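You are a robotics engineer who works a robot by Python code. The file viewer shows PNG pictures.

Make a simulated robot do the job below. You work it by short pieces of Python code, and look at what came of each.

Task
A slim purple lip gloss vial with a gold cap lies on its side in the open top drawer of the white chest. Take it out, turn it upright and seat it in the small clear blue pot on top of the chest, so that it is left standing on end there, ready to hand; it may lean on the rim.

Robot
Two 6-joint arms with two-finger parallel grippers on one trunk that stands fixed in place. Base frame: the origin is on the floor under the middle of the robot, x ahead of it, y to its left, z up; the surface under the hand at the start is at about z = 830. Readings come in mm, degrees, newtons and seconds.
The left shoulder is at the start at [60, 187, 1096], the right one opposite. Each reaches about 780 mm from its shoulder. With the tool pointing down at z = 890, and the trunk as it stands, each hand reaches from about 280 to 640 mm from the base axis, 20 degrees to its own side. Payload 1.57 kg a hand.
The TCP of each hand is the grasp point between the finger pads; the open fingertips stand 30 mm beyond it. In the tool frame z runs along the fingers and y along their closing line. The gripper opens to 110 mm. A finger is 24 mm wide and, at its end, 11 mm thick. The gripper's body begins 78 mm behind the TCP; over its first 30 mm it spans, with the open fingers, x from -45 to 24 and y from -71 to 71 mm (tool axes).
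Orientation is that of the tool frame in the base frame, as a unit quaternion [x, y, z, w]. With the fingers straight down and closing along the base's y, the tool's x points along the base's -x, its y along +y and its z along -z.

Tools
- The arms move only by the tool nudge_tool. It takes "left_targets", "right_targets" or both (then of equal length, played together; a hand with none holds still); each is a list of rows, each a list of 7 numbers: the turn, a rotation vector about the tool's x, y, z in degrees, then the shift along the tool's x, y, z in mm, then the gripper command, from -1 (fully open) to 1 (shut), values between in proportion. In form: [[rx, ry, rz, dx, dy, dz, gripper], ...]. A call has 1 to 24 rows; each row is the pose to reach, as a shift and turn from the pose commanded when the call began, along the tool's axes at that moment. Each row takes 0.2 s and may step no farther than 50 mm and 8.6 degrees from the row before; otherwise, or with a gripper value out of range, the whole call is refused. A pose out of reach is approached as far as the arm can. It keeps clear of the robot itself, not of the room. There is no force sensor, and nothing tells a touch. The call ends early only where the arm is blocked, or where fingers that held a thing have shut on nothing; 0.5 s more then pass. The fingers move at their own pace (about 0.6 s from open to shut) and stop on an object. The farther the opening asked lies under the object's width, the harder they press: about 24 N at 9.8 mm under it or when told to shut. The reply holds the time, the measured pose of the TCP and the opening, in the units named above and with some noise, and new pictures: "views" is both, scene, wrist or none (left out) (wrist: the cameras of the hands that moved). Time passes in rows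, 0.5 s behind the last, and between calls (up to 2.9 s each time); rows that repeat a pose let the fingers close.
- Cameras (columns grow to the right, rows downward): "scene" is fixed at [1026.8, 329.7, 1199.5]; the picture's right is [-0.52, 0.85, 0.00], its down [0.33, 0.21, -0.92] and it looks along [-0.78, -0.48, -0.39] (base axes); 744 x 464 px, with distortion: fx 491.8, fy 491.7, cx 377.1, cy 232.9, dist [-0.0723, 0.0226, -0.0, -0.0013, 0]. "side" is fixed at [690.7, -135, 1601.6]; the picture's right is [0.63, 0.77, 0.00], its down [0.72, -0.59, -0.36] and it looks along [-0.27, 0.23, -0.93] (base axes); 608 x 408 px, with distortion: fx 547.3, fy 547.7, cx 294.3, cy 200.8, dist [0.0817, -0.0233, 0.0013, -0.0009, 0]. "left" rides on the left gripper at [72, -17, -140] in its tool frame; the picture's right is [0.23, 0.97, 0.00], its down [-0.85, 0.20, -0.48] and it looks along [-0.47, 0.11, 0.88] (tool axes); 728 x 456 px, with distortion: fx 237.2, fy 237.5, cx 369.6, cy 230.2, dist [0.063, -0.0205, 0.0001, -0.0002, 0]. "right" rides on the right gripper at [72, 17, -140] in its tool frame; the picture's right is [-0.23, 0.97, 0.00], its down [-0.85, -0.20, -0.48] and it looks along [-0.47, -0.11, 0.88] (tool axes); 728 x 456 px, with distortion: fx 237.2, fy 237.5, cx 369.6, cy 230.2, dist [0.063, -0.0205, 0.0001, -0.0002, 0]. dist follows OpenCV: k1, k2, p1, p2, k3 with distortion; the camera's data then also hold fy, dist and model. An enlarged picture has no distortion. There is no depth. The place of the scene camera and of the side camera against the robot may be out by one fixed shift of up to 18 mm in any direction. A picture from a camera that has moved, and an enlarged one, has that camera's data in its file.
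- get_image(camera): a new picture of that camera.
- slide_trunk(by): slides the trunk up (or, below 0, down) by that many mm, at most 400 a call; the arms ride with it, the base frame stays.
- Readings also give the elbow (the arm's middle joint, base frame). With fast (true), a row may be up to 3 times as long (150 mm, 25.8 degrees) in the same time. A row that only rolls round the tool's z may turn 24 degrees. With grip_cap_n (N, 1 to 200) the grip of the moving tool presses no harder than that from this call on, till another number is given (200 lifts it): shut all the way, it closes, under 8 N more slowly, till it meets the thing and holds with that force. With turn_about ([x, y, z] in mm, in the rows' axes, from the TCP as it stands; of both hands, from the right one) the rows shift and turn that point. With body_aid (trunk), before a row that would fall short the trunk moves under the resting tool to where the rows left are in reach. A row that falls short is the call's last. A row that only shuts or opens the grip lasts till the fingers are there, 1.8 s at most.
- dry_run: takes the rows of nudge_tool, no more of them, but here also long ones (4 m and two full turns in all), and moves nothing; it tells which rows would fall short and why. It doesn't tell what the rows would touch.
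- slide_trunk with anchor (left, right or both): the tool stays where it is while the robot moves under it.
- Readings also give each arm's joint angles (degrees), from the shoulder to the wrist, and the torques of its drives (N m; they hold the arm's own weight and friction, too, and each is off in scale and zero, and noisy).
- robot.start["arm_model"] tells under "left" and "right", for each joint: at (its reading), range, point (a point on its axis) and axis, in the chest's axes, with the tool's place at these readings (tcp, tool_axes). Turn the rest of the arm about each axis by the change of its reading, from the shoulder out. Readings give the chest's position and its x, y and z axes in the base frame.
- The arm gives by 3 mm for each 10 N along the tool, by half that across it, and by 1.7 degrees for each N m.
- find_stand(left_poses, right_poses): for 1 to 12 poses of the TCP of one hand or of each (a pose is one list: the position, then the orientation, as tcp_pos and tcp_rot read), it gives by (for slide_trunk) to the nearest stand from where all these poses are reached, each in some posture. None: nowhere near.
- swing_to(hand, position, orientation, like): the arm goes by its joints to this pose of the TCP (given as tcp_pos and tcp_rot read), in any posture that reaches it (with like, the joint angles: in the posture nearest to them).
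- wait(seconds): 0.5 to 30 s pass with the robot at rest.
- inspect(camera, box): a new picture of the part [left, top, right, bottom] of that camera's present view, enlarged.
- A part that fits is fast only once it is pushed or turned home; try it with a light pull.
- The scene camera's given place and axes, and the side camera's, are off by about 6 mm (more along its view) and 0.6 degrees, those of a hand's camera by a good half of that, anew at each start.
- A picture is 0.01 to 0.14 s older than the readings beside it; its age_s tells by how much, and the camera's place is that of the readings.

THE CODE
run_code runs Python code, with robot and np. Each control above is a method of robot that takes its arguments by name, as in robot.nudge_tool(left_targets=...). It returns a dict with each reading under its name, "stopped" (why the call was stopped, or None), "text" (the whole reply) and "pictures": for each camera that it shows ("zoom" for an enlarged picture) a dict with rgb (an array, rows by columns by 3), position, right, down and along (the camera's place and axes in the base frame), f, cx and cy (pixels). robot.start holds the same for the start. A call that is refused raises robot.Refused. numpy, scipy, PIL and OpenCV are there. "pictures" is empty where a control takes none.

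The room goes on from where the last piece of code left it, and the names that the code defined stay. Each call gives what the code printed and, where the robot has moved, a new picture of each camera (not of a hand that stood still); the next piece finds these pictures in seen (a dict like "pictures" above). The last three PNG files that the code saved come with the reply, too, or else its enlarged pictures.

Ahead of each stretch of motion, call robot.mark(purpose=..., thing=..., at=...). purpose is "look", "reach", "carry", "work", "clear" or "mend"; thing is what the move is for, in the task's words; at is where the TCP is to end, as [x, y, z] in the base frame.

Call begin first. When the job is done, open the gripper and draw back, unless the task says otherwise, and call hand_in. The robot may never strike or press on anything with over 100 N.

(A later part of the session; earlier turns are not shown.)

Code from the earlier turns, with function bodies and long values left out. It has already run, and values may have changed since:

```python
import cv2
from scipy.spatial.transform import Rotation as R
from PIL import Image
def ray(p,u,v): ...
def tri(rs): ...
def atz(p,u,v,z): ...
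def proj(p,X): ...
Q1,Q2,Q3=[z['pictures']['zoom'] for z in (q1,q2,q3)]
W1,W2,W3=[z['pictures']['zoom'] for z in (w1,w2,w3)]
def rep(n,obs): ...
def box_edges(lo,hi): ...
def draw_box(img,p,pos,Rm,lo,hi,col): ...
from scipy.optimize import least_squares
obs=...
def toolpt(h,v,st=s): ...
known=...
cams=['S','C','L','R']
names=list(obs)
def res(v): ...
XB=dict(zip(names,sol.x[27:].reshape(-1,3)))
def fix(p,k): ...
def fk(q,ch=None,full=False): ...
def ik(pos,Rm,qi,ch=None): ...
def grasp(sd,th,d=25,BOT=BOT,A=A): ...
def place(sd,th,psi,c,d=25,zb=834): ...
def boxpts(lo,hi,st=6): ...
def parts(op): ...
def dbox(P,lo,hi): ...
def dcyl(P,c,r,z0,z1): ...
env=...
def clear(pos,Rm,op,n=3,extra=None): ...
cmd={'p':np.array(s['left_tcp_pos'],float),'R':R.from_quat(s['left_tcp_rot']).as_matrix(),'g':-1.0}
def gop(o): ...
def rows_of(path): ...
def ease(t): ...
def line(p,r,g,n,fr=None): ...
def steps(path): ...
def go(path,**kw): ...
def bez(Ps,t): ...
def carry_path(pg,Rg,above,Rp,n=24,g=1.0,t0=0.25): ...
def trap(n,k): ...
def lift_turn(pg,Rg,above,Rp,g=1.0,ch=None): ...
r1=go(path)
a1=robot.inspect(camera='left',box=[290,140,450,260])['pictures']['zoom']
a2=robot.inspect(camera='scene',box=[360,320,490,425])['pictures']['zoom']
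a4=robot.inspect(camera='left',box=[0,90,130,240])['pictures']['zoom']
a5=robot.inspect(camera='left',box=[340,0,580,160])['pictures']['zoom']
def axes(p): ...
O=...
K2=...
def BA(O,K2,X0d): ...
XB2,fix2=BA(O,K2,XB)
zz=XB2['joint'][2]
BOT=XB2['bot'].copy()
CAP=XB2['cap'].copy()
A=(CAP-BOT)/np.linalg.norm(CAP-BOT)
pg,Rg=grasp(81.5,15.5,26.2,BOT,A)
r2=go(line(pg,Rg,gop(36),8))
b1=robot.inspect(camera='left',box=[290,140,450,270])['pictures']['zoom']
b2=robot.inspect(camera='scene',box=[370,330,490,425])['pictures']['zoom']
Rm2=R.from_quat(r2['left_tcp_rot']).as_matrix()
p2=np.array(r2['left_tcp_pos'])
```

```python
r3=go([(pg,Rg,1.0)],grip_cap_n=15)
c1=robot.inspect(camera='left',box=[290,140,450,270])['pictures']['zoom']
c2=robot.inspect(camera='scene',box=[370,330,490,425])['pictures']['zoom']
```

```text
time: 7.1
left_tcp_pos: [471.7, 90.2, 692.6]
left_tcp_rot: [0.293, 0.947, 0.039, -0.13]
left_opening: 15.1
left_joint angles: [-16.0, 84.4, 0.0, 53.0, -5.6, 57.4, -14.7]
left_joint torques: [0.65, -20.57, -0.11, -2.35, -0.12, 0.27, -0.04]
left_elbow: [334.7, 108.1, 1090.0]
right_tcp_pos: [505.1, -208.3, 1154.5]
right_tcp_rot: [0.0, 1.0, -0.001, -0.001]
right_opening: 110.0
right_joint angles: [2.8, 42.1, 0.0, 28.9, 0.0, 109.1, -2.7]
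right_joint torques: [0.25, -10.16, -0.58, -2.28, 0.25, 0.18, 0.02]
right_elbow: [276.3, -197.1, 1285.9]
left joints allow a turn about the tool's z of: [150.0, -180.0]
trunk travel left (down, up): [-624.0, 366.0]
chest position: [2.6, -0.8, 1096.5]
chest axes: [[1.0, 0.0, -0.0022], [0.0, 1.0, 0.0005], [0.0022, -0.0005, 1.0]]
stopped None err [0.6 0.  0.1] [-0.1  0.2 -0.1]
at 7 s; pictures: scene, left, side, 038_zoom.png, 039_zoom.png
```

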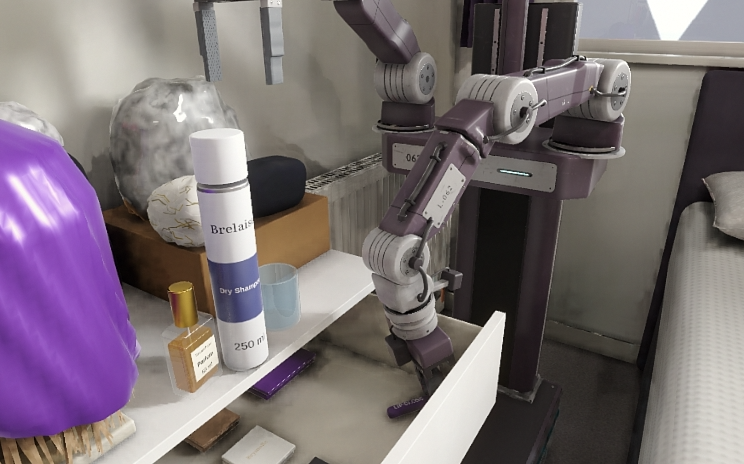

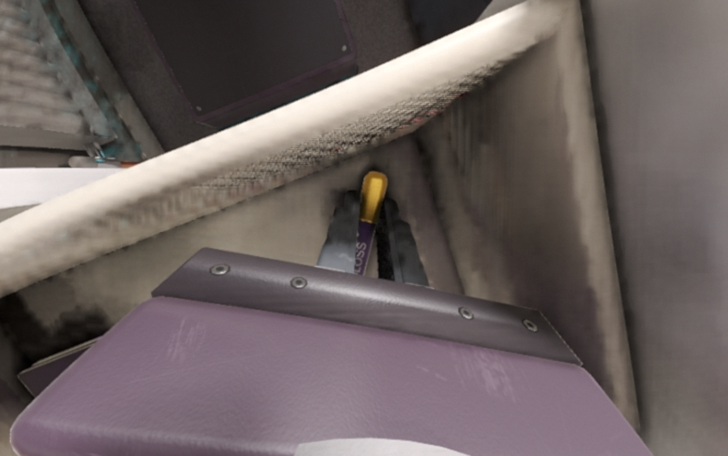

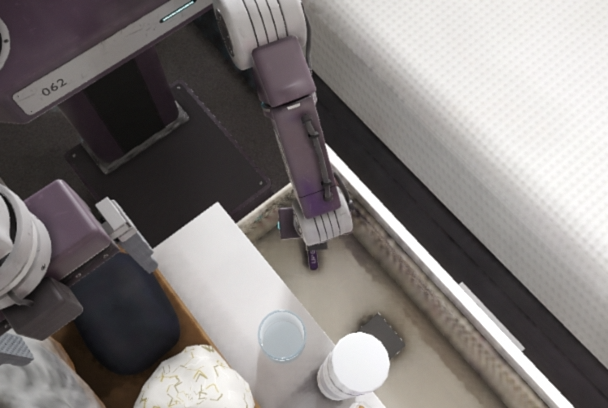

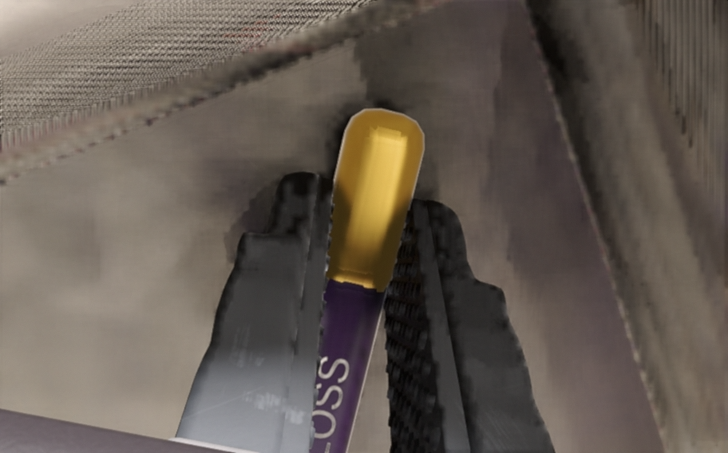

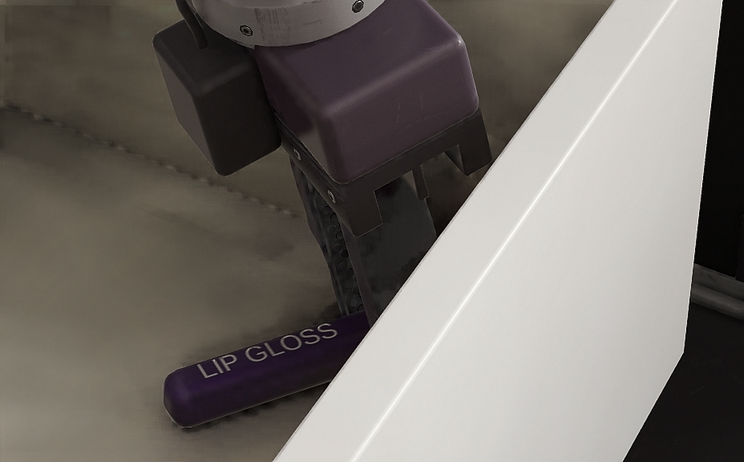

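```python
POT=XB2['rim'][:2].copy()
pp_,Rp=place(80,0,-62,POT,8)
lift,turn=lift_turn(pg,Rg,pp_+[0,0,85],Rp)
print(steps(lift),min(clear(p,r,16,1)[0] for p,r,g in lift))
robot.mark(purpose='carry',thing='purple lip gloss vial',at=pp_.round(1).tolist())
r4=go(lift)
d1=robot.inspect(camera='left',box=[290,140,450,270])['pictures']['zoom']
d2=robot.inspect(camera='scene',box=[370,250,490,345])['pictures']['zoom']
d3=robot.inspect(camera='left',box=[40,160,220,330])['pictures']['zoom']
```

```text
(np.float64(27.386282262994506), np.float64(3.1492118044237425)) (6.5, 'body', 'inner')
time: 9.5
left_tcp_pos: [477.5, 69.4, 875.6]
left_tcp_rot: [0.345, 0.938, 0.014, -0.035]
left_opening: 15.1
left_joint angles: [-17.0, 48.7, 0.0, 82.6, -2.4, 52.4, -21.9]
left_joint torques: [0.88, -18.56, 0.23, -3.01, -0.02, 0.16, -0.02]
left_elbow: [286.1, 114.3, 1259.5]
right_tcp_pos: [504.9, -208.3, 1154.4]
right_tcp_rot: [0.0, 1.0, -0.001, -0.001]
right_opening: 110.0
right_joint angles: [2.7, 42.2, 0.0, 28.7, 0.0, 109.1, -2.7]
right_joint torques: [0.14, -10.36, -0.59, -2.24, 0.27, 0.06, -0.02]
right_elbow: [276.3, -197.1, 1285.9]
left joints allow a turn about the tool's z of: [150.0, -190.0]
trunk travel left (down, up): [-624.0, 366.0]
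chest position: [2.3, -0.8, 1096.5]
chest axes: [[1.0, 0.0, -0.0019], [0.0, 1.0, 0.0005], [0.0019, -0.0005, 1.0]]
stopped None err [-0.5  1.4  0.6] [0.3 0.2 0.1]
at 9 s; pictures: scene, left, side, 042_zoom.png, 043_zoom.png, 044_zoom.png
```

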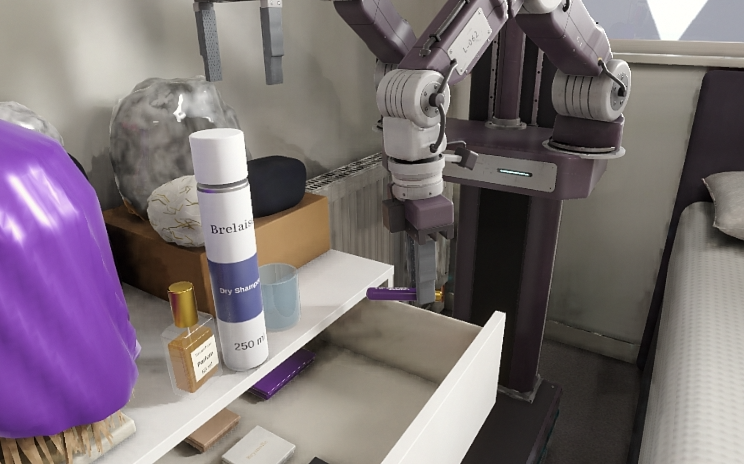

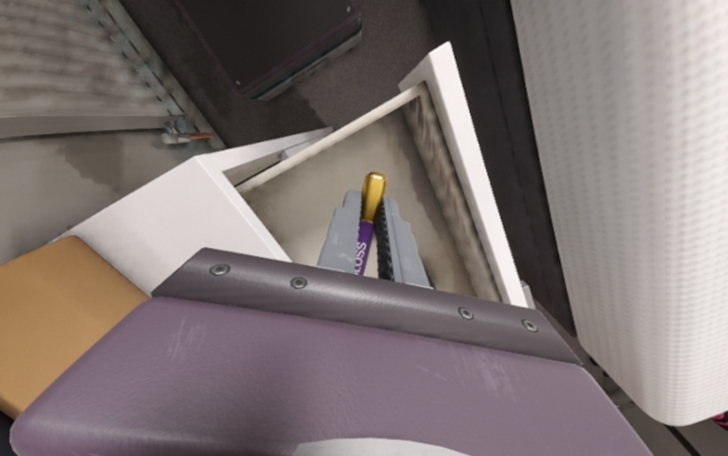

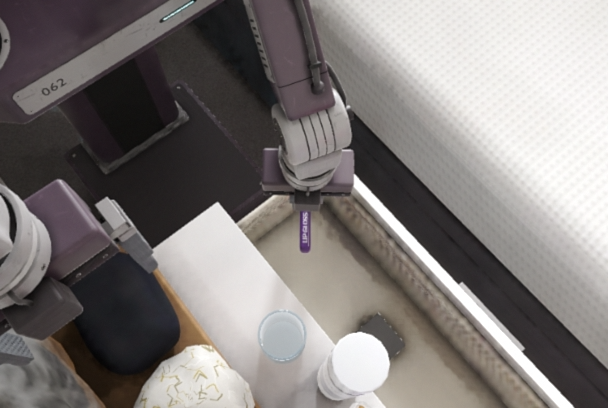

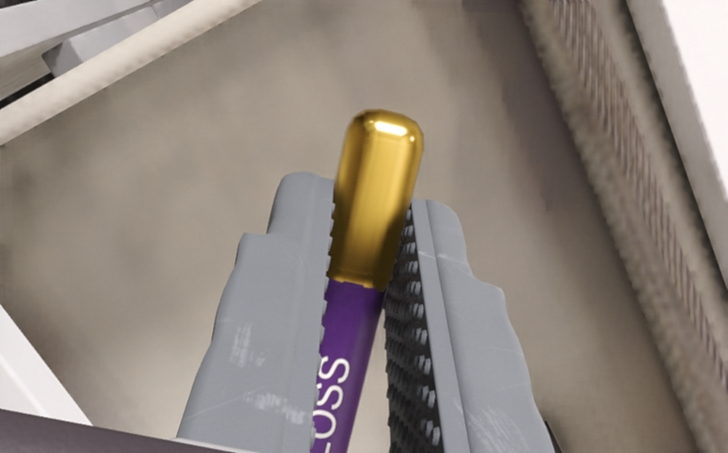

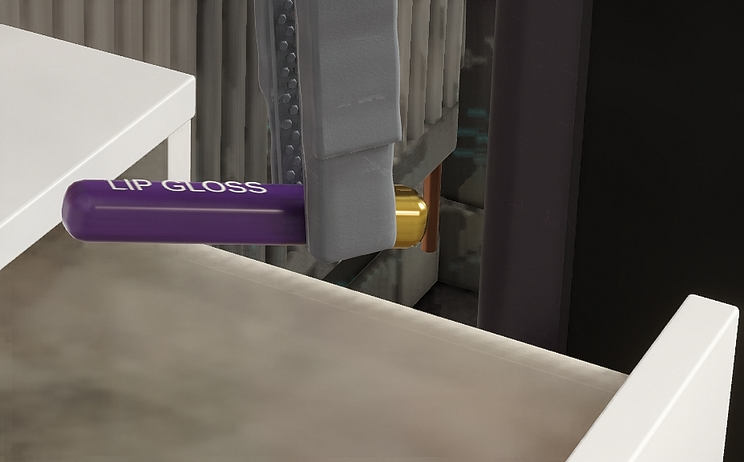

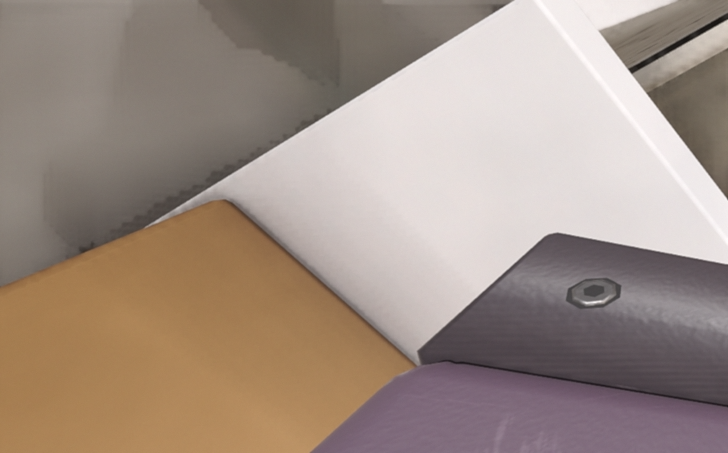

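```python
def pose(r): return np.array(r['left_tcp_pos']),R.from_quat(r['left_tcp_rot']).as_matrix()
p3,Rm3=pose(r3);p4,Rm4=pose(r4)
bt=Rm3.T@(BOT-p3);ct=Rm3.T@(CAP-p3);bt[1]=ct[1]=0;print(bt,ct)
e1=robot.inspect(camera='side',box=[250,190,360,270])['pictures']['zoom']
print(proj(fix2(d2,'C'),[p4+Rm4@bt,p4+Rm4@ct]),proj(fix2(e1,'S'),[p4+Rm4@bt]))
# fit the rim
rimpts=[('S',Q1,[(164,206),(416,206),(290,76),(290,337),(200,114),(380,115),(381,297),(201,299)]),
('L',Q2,[(162,210),(421,290),(245,123),(338,370),(176,160),(403,338),(372,187),(216,313)]),
('C',Q3,[(436,100),(340,63),(315,169),(400,72),(405,146),(270,72),(262,168)])]
def rr(v):
    return [np.linalg.norm(atz(fix2(p,k),*uv,v[2])[:2]-v[:2])-v[3] for k,p,pts in rimpts for uv in pts]
so=least_squares(rr,[606,-80,898,31]);print(so.x,so.fun)
PX,PY,PZ,PR=so.x
def circ(c,r,z): a=np.linspace(0,2*np.pi,60);return np.stack([c[0]+r*np.cos(a),c[1]+r*np.sin(a),np.full(60,z)],1)
f1=robot.inspect(camera='scene',box=[240,255,330,340])['pictures']['zoom']
Image.fromarray(e1['rgb']).save('e1.png')
for n,(k,p) in enumerate((('L',Q2),('C',f1))):
    img=np.ascontiguousarray(p['rgb']).copy()
    for r_,z,col in ((PR,PZ,(255,0,0)),(PR,829,(0,160,0)),(PR-2.5,833,(0,0,255))):
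        for u,v in proj(fix2(p,k),circ((PX,PY),r_,z)): cv2.circle(img,(int(round(u)),int(round(v))),1,col,-1)
    Image.fromarray(img).save(f'pot{n}.png')
```

```text
[-78.1   0.    4.5] [28.6  0.  34.2]
[[ 74.9 210. ]
 [429.7 215.1]] [[310.3 311.2]]
[607.1 -80.3 899.9  30.6] [-0.6  0.4  0.   0.7 -0.2  0.2  0.8 -0.1 -0.7  0.3  1.  -0.6 -0.4 -0.6
 -0.1 -2.1 -0.6  0.4 -0.1 -0.7  0.1  2.1  0.8]
at 9 s; pictures: e1.png, pot0.png, pot1.png
```

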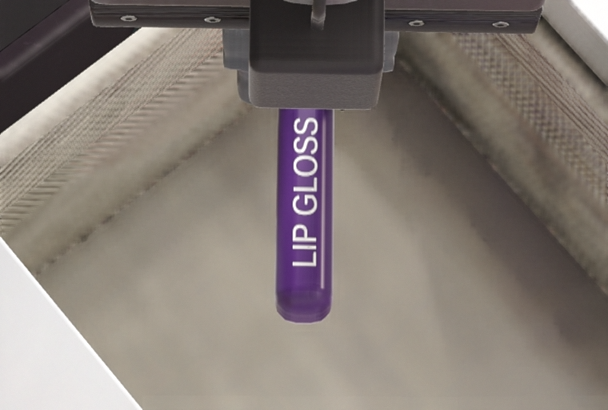

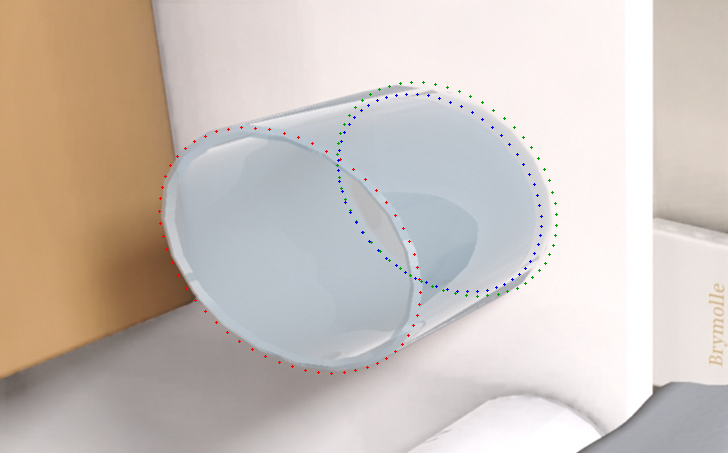

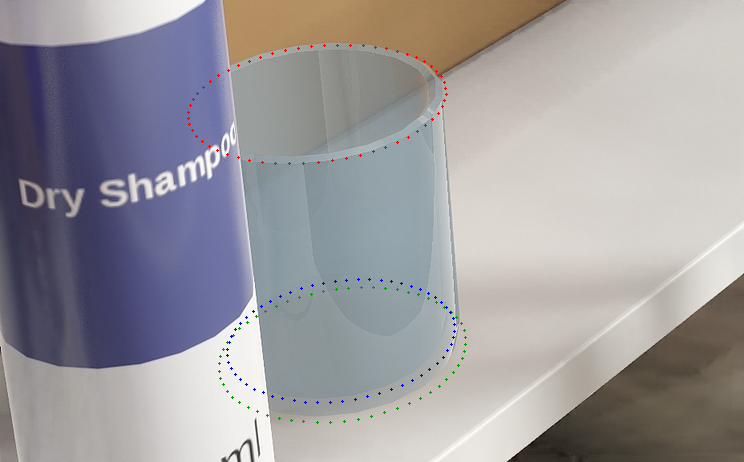

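```python
POT=np.array([607.0,-80.5])
env['pot']=lambda P:dcyl(P,POT,30.5,829,900)
fwd=Rp[:,2]
pp_=np.array([POT[0],POT[1],914.0])-fwd*(bt[2]+1.5)
_,turn=lift_turn(pg,Rg,pp_+[0,0,85],Rp)
ax=(ct-bt)/np.linalg.norm(ct-bt);n2=np.cross(ax,[0,1,0])
vial_t=np.array([bt+ax*t+8*(np.cos(a)*n2+np.sin(a)*np.array([0,1,0])) for t in np.linspace(0,111,12) for a in np.linspace(0,6.28,9)])
print(pp_,steps(turn),min(clear(p,r,16,1,vial_t)[0] for p,r,g in turn))
d=robot.dry_run(left_targets=rows_of(turn));print(d['text'])
if 'every row' in d['text']:
    robot.mark(purpose='carry',thing='purple lip gloss vial',at=pp_.round(1).tolist())
    r5=go(turn)
    h1=robot.inspect(camera='left',box=[290,140,450,290])['pictures']['zoom']
    h2=robot.inspect(camera='scene',box=[220,150,380,340])['pictures']['zoom']
    h3=robot.inspect(camera='side',box=[220,285,350,385])['pictures']['zoom']
```

```text
[604.2 -75.2 914. ] (np.float64(13.801812587356), np.float64(8.085725506696257)) (18.8, 'vial', 'pot')
every row is in reach
time: 14.6
left_tcp_pos: [604.3, -75.7, 999.8]
left_tcp_rot: [0.607, -0.364, 0.605, 0.364]
left_opening: 15.1
left_joint angles: [-6.4, 62.7, 0.0, 85.4, 120.2, 72.5, 27.2]
left_joint torques: [0.17, -20.55, 0.05, -2.54, 0.66, 0.83, -0.03]
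left_elbow: [328.9, 156.3, 1195.3]
right_tcp_pos: [505.2, -208.2, 1154.6]
right_tcp_rot: [0.0, 1.0, -0.001, -0.001]
right_opening: 110.0
right_joint angles: [2.7, 42.0, 0.0, 28.9, 0.0, 109.0, -2.7]
right_joint torques: [0.27, -9.91, -0.61, -2.48, 0.25, 0.2, -0.01]
right_elbow: [276.5, -197.1, 1287.7]
left joints allow a turn about the tool's z of: [200.0, -140.0]
trunk travel left (down, up): [-624.0, 366.0]
chest position: [2.7, -0.7, 1096.5]
chest axes: [[1.0, 0.0, -0.0023], [0.0, 1.0, 0.0004], [0.0023, -0.0004, 1.0]]
stopped None err [ 0.1 -0.5  0.8] [0.1 0.1 0. ]
at 15 s; pictures: scene, left, side, 050_zoom.png, 051_zoom.png, 052_zoom.png
```

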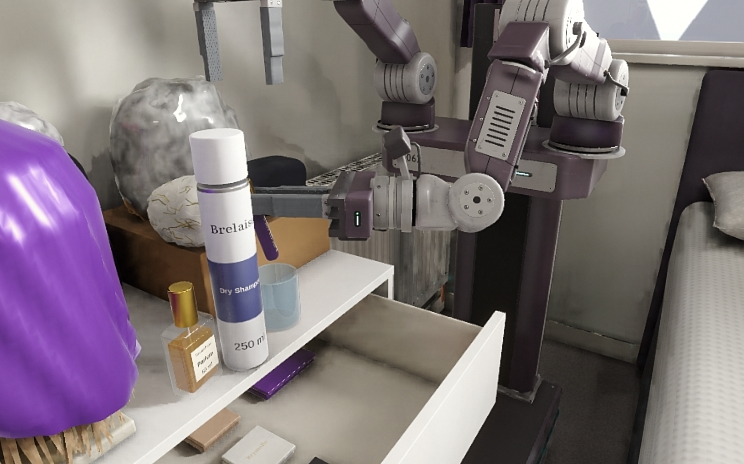

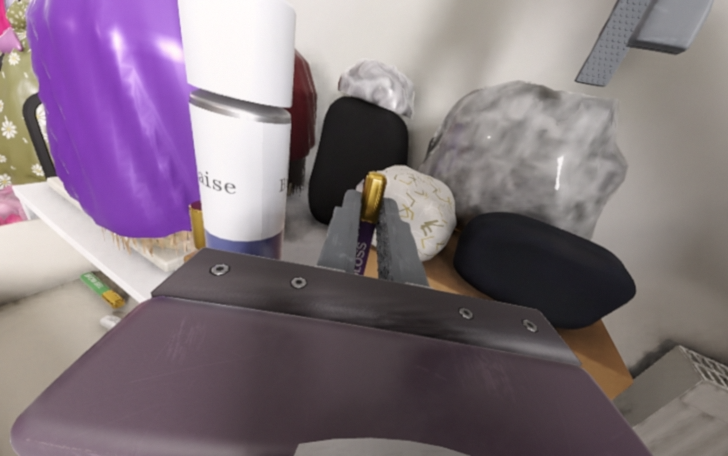

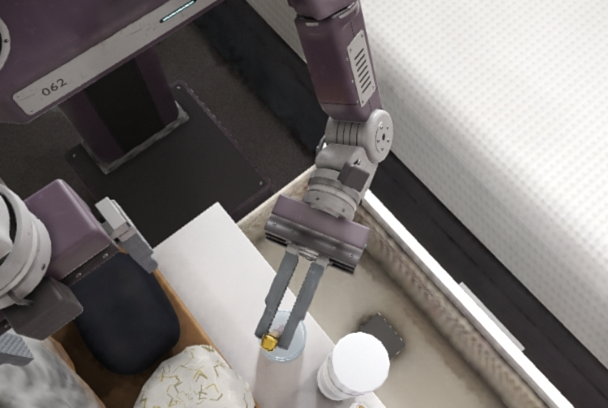

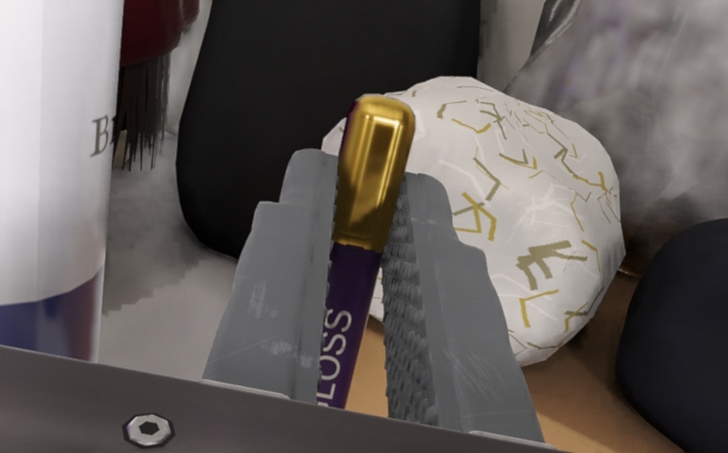

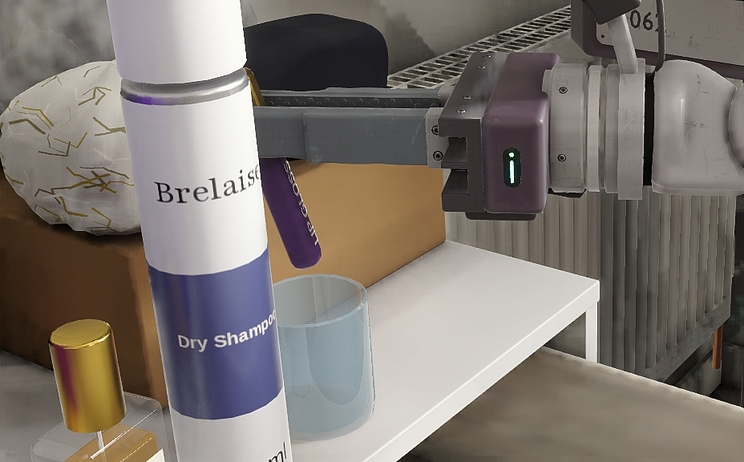

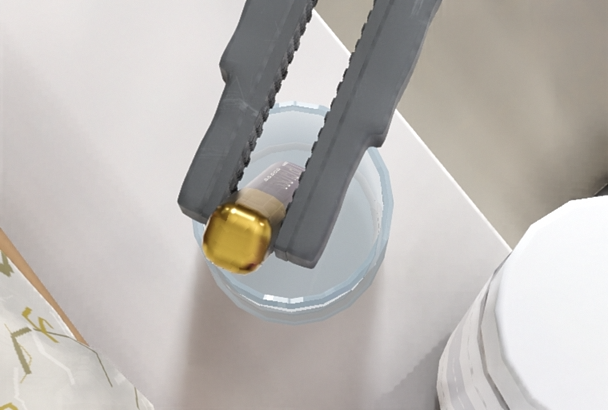

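```python
p5,Rm5=pose(r5)
def overlay(r,tag,bs=[235,190,330,340],op=15.1):
    p,Rm=pose(r);outs=[]
    for n,(k,cam_,box) in enumerate((('C','scene',bs),('S','side',[235,295,335,375]))):
        z=robot.inspect(camera=cam_,box=box)['pictures']['zoom'];outs.append(z);zc=fix2(z,k)
        img=np.ascontiguousarray(z['rgb']).copy()
        for r_,zz,col in ((30.3,899.5,(255,0,0)),(26,833.5,(0,0,255))):
            for u,v in proj(zc,circ(POT,r_,zz)): cv2.circle(img,(int(round(u)),int(round(v))),1,col,-1)
        for t in (bt,ct):
            for u,v in proj(zc,[p+Rm@(t+5*(np.cos(a)*n2+np.sin(a)*np.array([0,1,0]))) for a in np.linspace(0,6.28,12)]): cv2.circle(img,(int(round(u)),int(round(v))),1,(0,255,0),-1)
        draw_box(img,zc,p,Rm,(-12,op/2,-30),(12,op/2+11,30),(255,255,0))
        Image.fromarray(img).save(f'{tag}{n}.png')
    return outs
o5=overlay(r5,'ab')
print(p5+Rm5@bt,p5+Rm5@ct)
```

```text
[606.2 -79.5 921.7] [ 620.5 -106.  1028.3]
at 15 s; pictures: ab0.png, ab1.png
```

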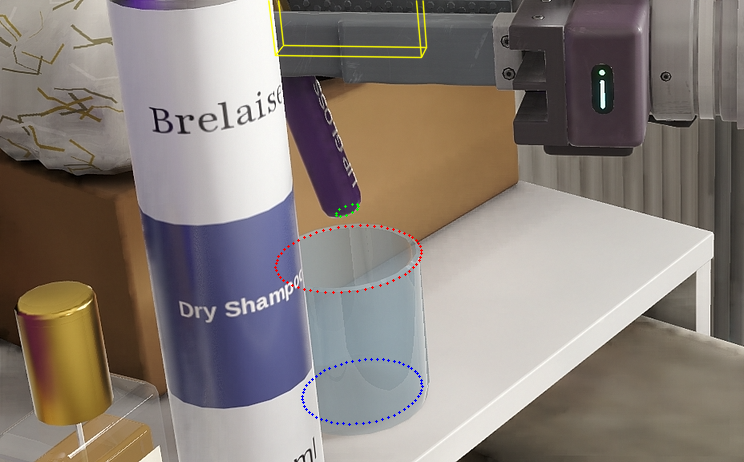

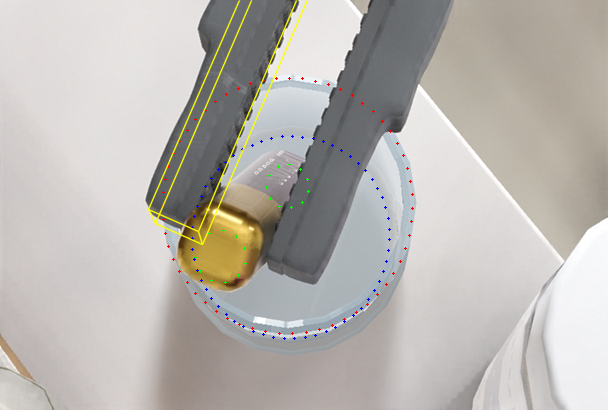

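```python
pp_[2]=913.8
r6=go(line(pp_,Rp,1.0,9))
k1=robot.inspect(camera='scene',box=[240,235,340,340])['pictures']['zoom']
k2=robot.inspect(camera='side',box=[235,295,335,375])['pictures']['zoom']
k3=robot.inspect(camera='right',box=[405,140,505,215])['pictures']['zoom']
p6,Rm6=pose(r6);print(p6+Rm6@bt)
```

```text
time: 16.5
left_tcp_pos: [604.6, -75.9, 915.4]
left_tcp_rot: [0.607, -0.364, 0.606, 0.364]
left_opening: 15.1
left_joint angles: [-6.4, 77.5, 0.0, 75.2, 121.4, 74.9, 23.1]
left_joint torques: [0.38, -18.35, 0.09, -2.35, 0.37, 0.52, -0.05]
left_elbow: [344.6, 154.0, 1126.1]
right_tcp_pos: [505.1, -208.1, 1154.7]
right_tcp_rot: [0.0, 1.0, -0.001, -0.001]
right_opening: 110.0
right_joint angles: [2.8, 42.0, 0.0, 28.9, 0.0, 109.0, -2.7]
right_joint torques: [0.43, -9.93, -0.47, -2.37, 0.26, 0.15, -0.02]
right_elbow: [276.5, -197.1, 1287.7]
left joints allow a turn about the tool's z of: [190.0, -150.0]
trunk travel left (down, up): [-624.0, 366.0]
chest position: [2.6, -0.7, 1096.5]
chest axes: [[1.0, 0.0, -0.0022], [0.0, 1.0, 0.0003], [0.0022, -0.0003, 1.0]]
stopped None err [ 0.4 -0.7  1.6] [0.  0.1 0.1]
[606.6 -79.8 837.3]
at 17 s; pictures: scene, left, side, 057_zoom.png, 058_zoom.png, 059_zoom.png
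```

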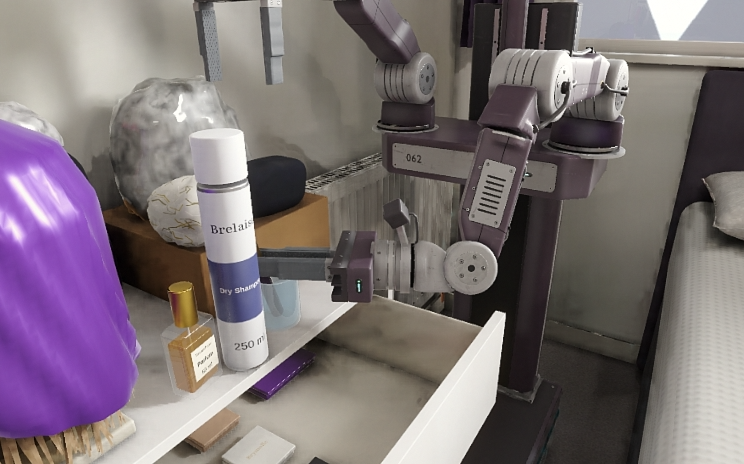

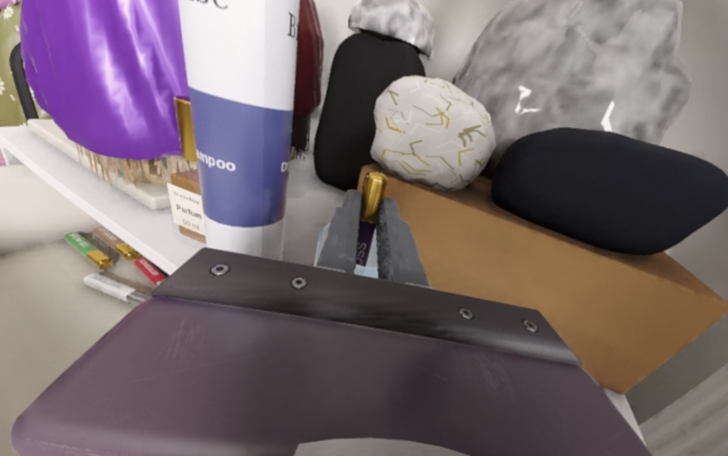

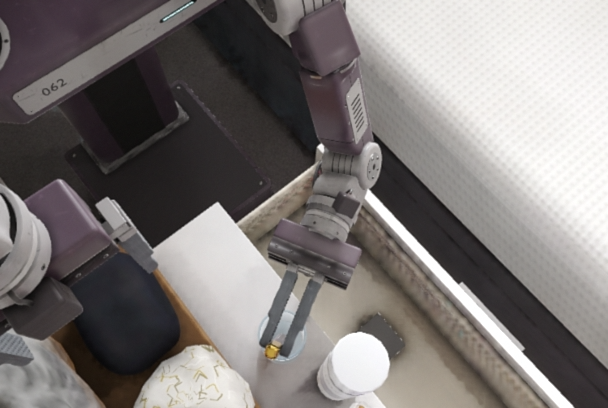

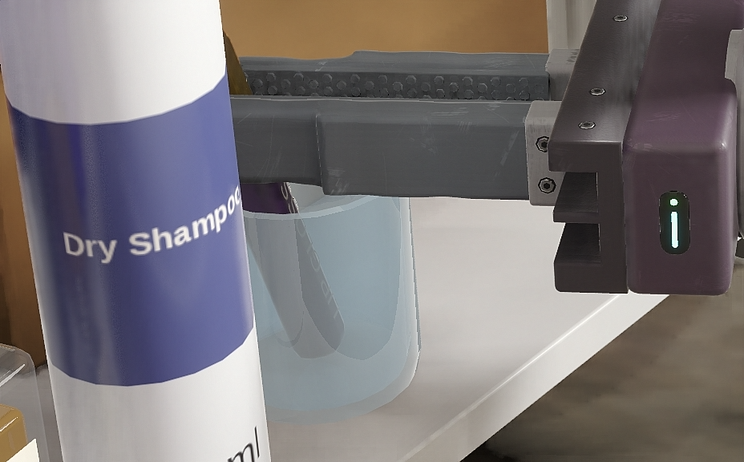

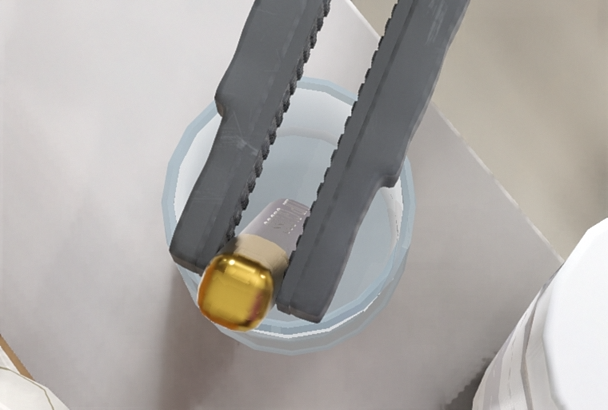

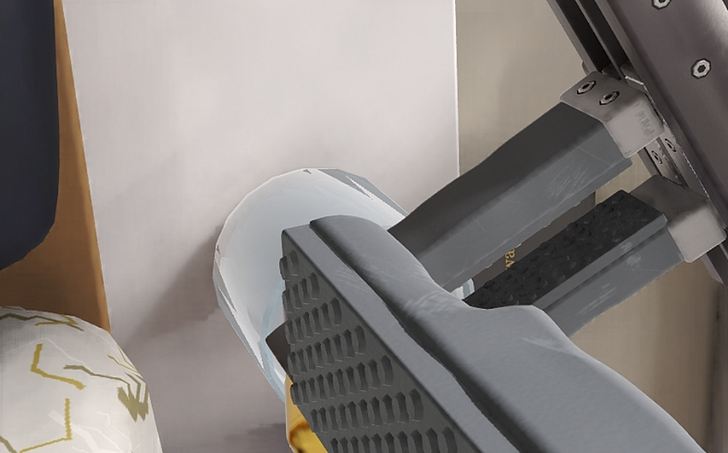

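```python
pr=pp_+[0,0,-1.3]
back=pr-fwd*110+np.array([0,0,70.])
robot.mark(purpose='clear',thing='purple lip gloss vial',at=back.round(1).tolist())
r7=go([(pr,Rp,1.0),(pr,Rp,gop(14)),(pr,Rp,gop(18)),(pr,Rp,gop(22)),(pr,Rp,gop(29)),(pr,Rp,gop(38))])
m1=robot.inspect(camera='scene',box=[240,235,340,340])['pictures']['zoom']
m2=robot.inspect(camera='side',box=[235,295,335,375])['pictures']['zoom']
m3=robot.inspect(camera='left',box=[290,140,450,290])['pictures']['zoom']
```

```text
time: 18.4
left_tcp_pos: [604.8, -75.8, 913.1]
left_tcp_rot: [0.607, -0.364, 0.605, 0.365]
left_opening: 38.0
left_joint angles: [-6.5, 77.9, 0.0, 74.7, 121.4, 74.8, 23.1]
left_joint torques: [0.08, -19.52, -0.29, -2.93, 0.57, 0.85, 0.01]
left_elbow: [347.7, 156.1, 1125.1]
right_tcp_pos: [505.0, -208.1, 1154.6]
right_tcp_rot: [0.0, 1.0, -0.001, -0.001]
right_opening: 110.0
right_joint angles: [2.8, 42.0, 0.0, 28.9, 0.0, 109.1, -2.7]
right_joint torques: [0.27, -10.15, -0.58, -2.29, 0.27, 0.15, 0.01]
right_elbow: [275.5, -198.1, 1284.8]
left joints allow a turn about the tool's z of: [190.0, -150.0]
trunk travel left (down, up): [-624.0, 366.0]
chest position: [2.5, -0.7, 1096.5]
chest axes: [[1.0, 0.0, -0.0021], [0.0, 1.0, 0.0004], [0.0021, -0.0004, 1.0]]
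stopped None err [ 0.6 -0.6  0.6] [ 0.   0.2 -0.1]
at 18 s; pictures: scene, left, side, 062_zoom.png, 063_zoom.png, 064_zoom.png
```

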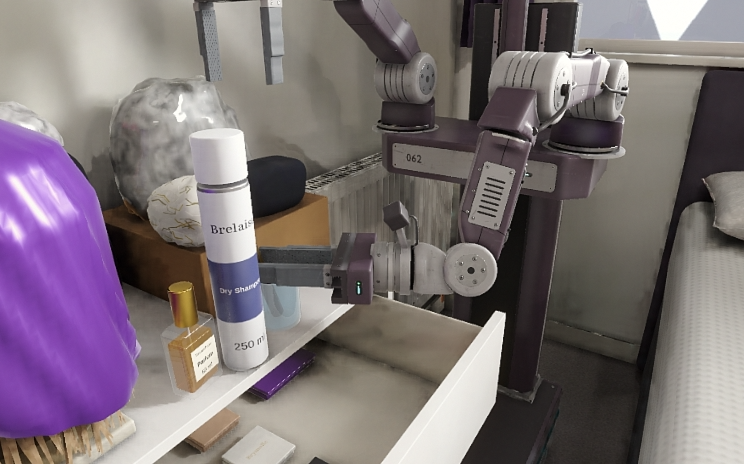

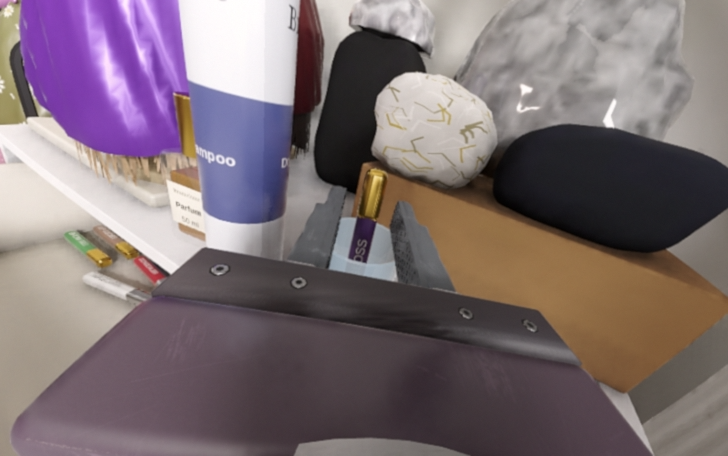

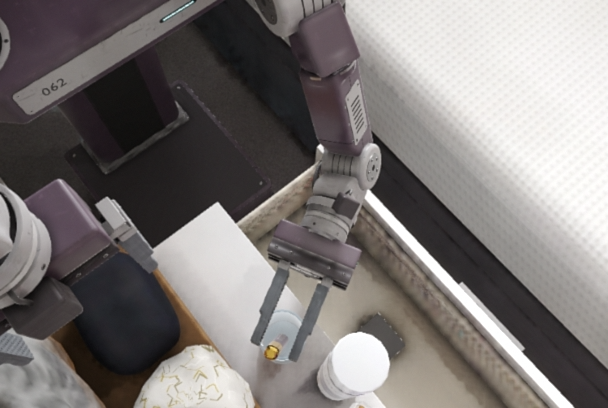

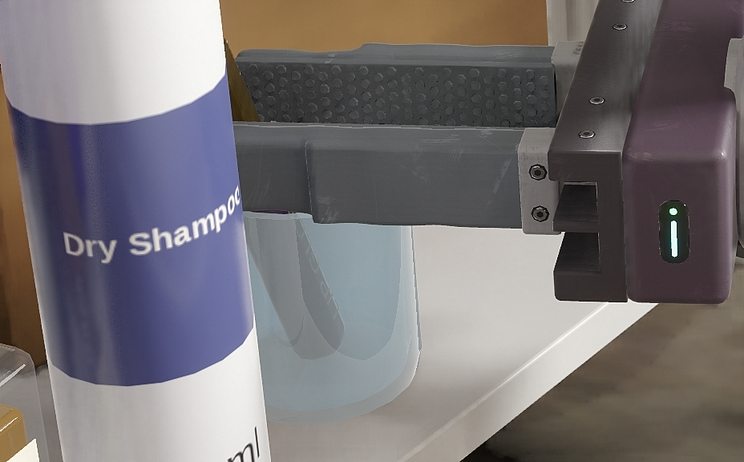

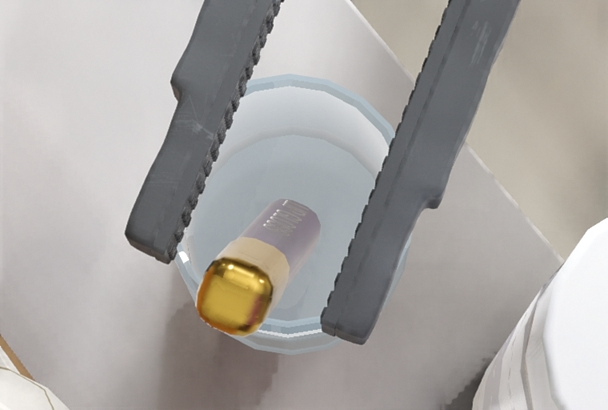

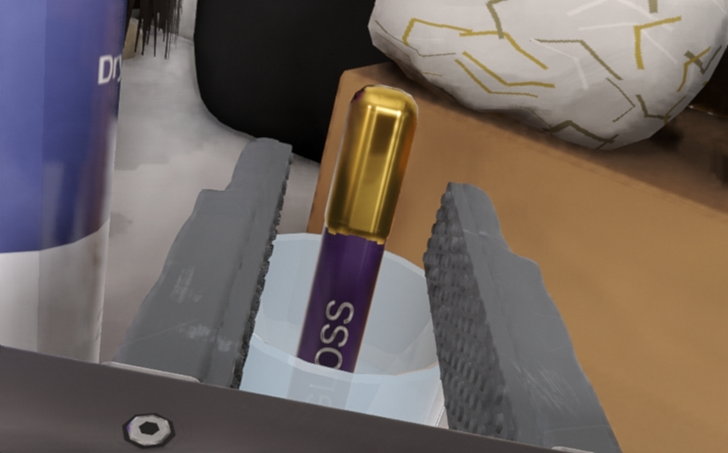

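```python
back=pr-fwd*125+np.array([-15,0,85.])
ret=line(back,Rp,gop(38),9)
ret=[(p,r,gop(38)+(-1-gop(38))*ease(np.clip((i-3)/5,0,1))) for i,(p,r,g) in enumerate(ret)]
for p,r,g in ret: print(p,round(g,2),clear(p,r,(1-g)*55,3))
d=robot.dry_run(left_targets=rows_of(ret));print(d['text'])
if 'every row' in d['text']:
    robot.mark(purpose='clear',thing='purple lip gloss vial',at=back.round(1).tolist())
    r8=go(ret)
    n1=robot.inspect(camera='scene',box=[240,235,340,340])['pictures']['zoom']
    n2_=robot.inspect(camera='side',box=[235,295,335,375])['pictures']['zoom']
    n3=robot.inspect(camera='left',box=[270,150,450,290])['pictures']['zoom']
```

```text
[601.7 -71.4 915.4] 0.31 [(1.4, 'fing', 'pot'), (24.3, 'fing', 'can'), (41.0, 'fing', 'box')]
[594.9 -61.3 923.2] 0.31 [(9.5, 'fing', 'pot'), (27.2, 'fing', 'can'), (51.1, 'fing', 'box')]
[585.1 -46.6 934.5] 0.31 [(22.5, 'fing', 'pot'), (35.3, 'fing', 'can'), (65.8, 'fing', 'box')]
[573.5 -29.2 947.9] 0.31 [(36.1, 'fing', 'pot'), (49.1, 'fing', 'can'), (83.2, 'fing', 'box')]
[561.2 -10.9 962.1] 0.17 [(55.8, 'fing', 'pot'), (64.1, 'fing', 'can'), (99.8, 'fing', 'box')]
[549.6   6.5 975.5] -0.15 [(77.9, 'fing', 'can'), (78.7, 'fing', 'pot'), (113.0, 'fing', 'box')]
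[539.8  21.2 986.8] -0.54 [(90.3, 'fing', 'can'), (99.7, 'fing', 'pot'), (122.7, 'fing', 'box')]
[533.   31.4 994.6] -0.86 [(99.5, 'fing', 'can'), (114.9, 'fing', 'pot'), (128.6, 'fing', 'box')]
[530.5  35.1 997.5] -1.0 [(103.0, 'fing', 'can'), (120.8, 'fing', 'pot'), (130.7, 'fing', 'box')]
every row is in reach
time: 20.6
left_tcp_pos: [529.8, 34.5, 998.0]
left_tcp_rot: [0.606, -0.366, 0.605, 0.364]
left_opening: 109.9
left_joint angles: [9.9, 55.3, 0.0, 107.6, 107.3, 84.7, 16.2]
left_joint torques: [0.89, -16.18, 0.28, -2.17, 0.27, 0.97, 0.01]
left_elbow: [311.3, 231.1, 1230.2]
right_tcp_pos: [504.9, -207.8, 1154.6]
right_tcp_rot: [0.0, 1.0, -0.001, -0.001]
right_opening: 110.0
right_joint angles: [2.7, 42.1, 0.0, 28.8, 0.0, 109.1, -2.7]
right_joint torques: [0.18, -10.54, -0.51, -2.22, 0.24, 0.09, 0.0]
right_elbow: [275.5, -198.1, 1284.8]
left joints allow a turn about the tool's z of: [180.0, -150.0]
trunk travel left (down, up): [-624.0, 366.0]
chest position: [2.3, -0.4, 1096.5]
chest axes: [[1.0, 0.0, -0.0019], [0.0, 1.0, 0.0001], [0.0019, -0.0001, 1.0]]
stopped None err [-0.7 -0.6  0.5] [ 0.2 -0.  -0.2]
at 21 s; pictures: scene, left, side, 068_zoom.png, 069_zoom.png, 070_zoom.png
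```

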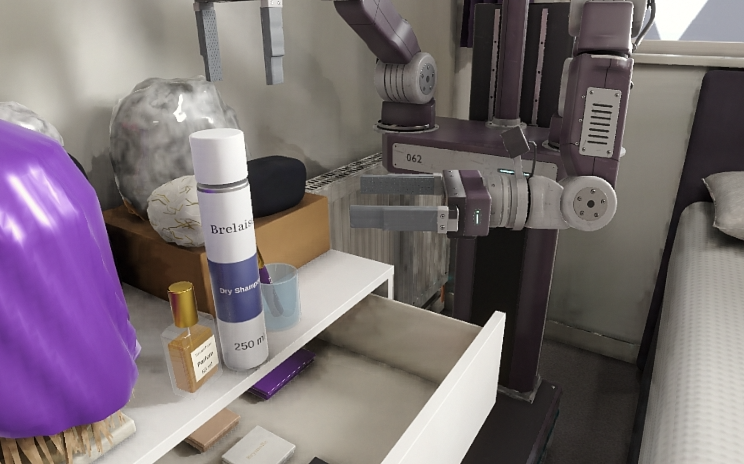

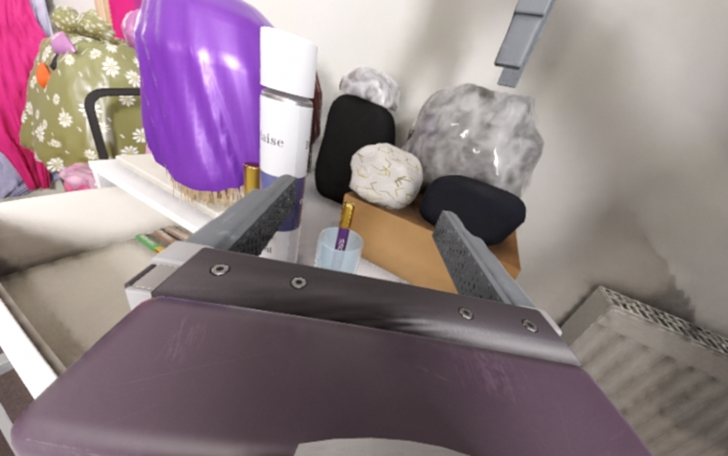

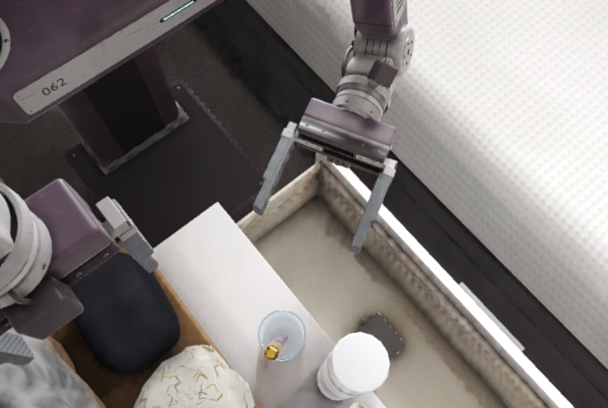

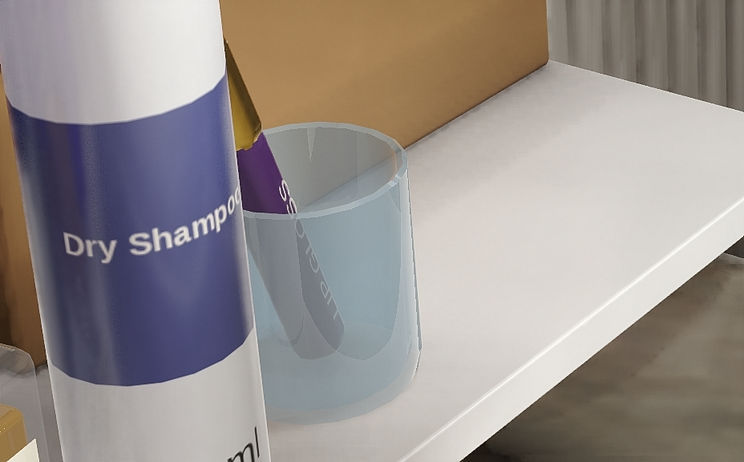

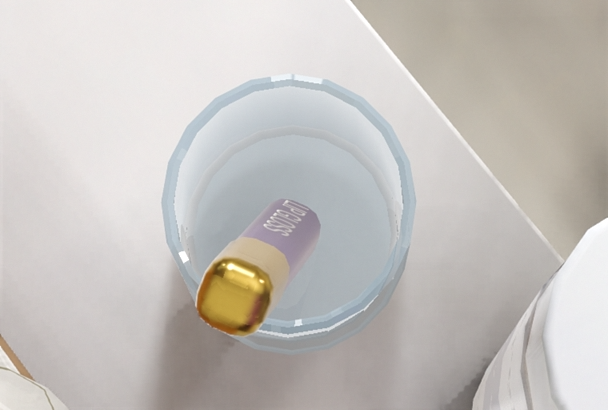

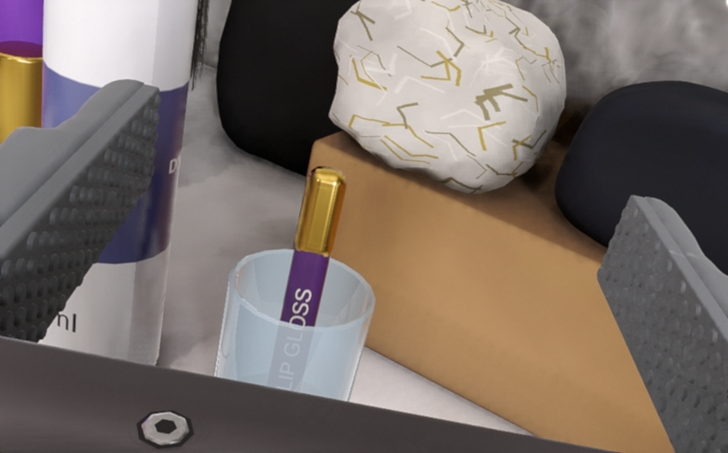

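Request:
hand_in()

```text
Handed in.
```

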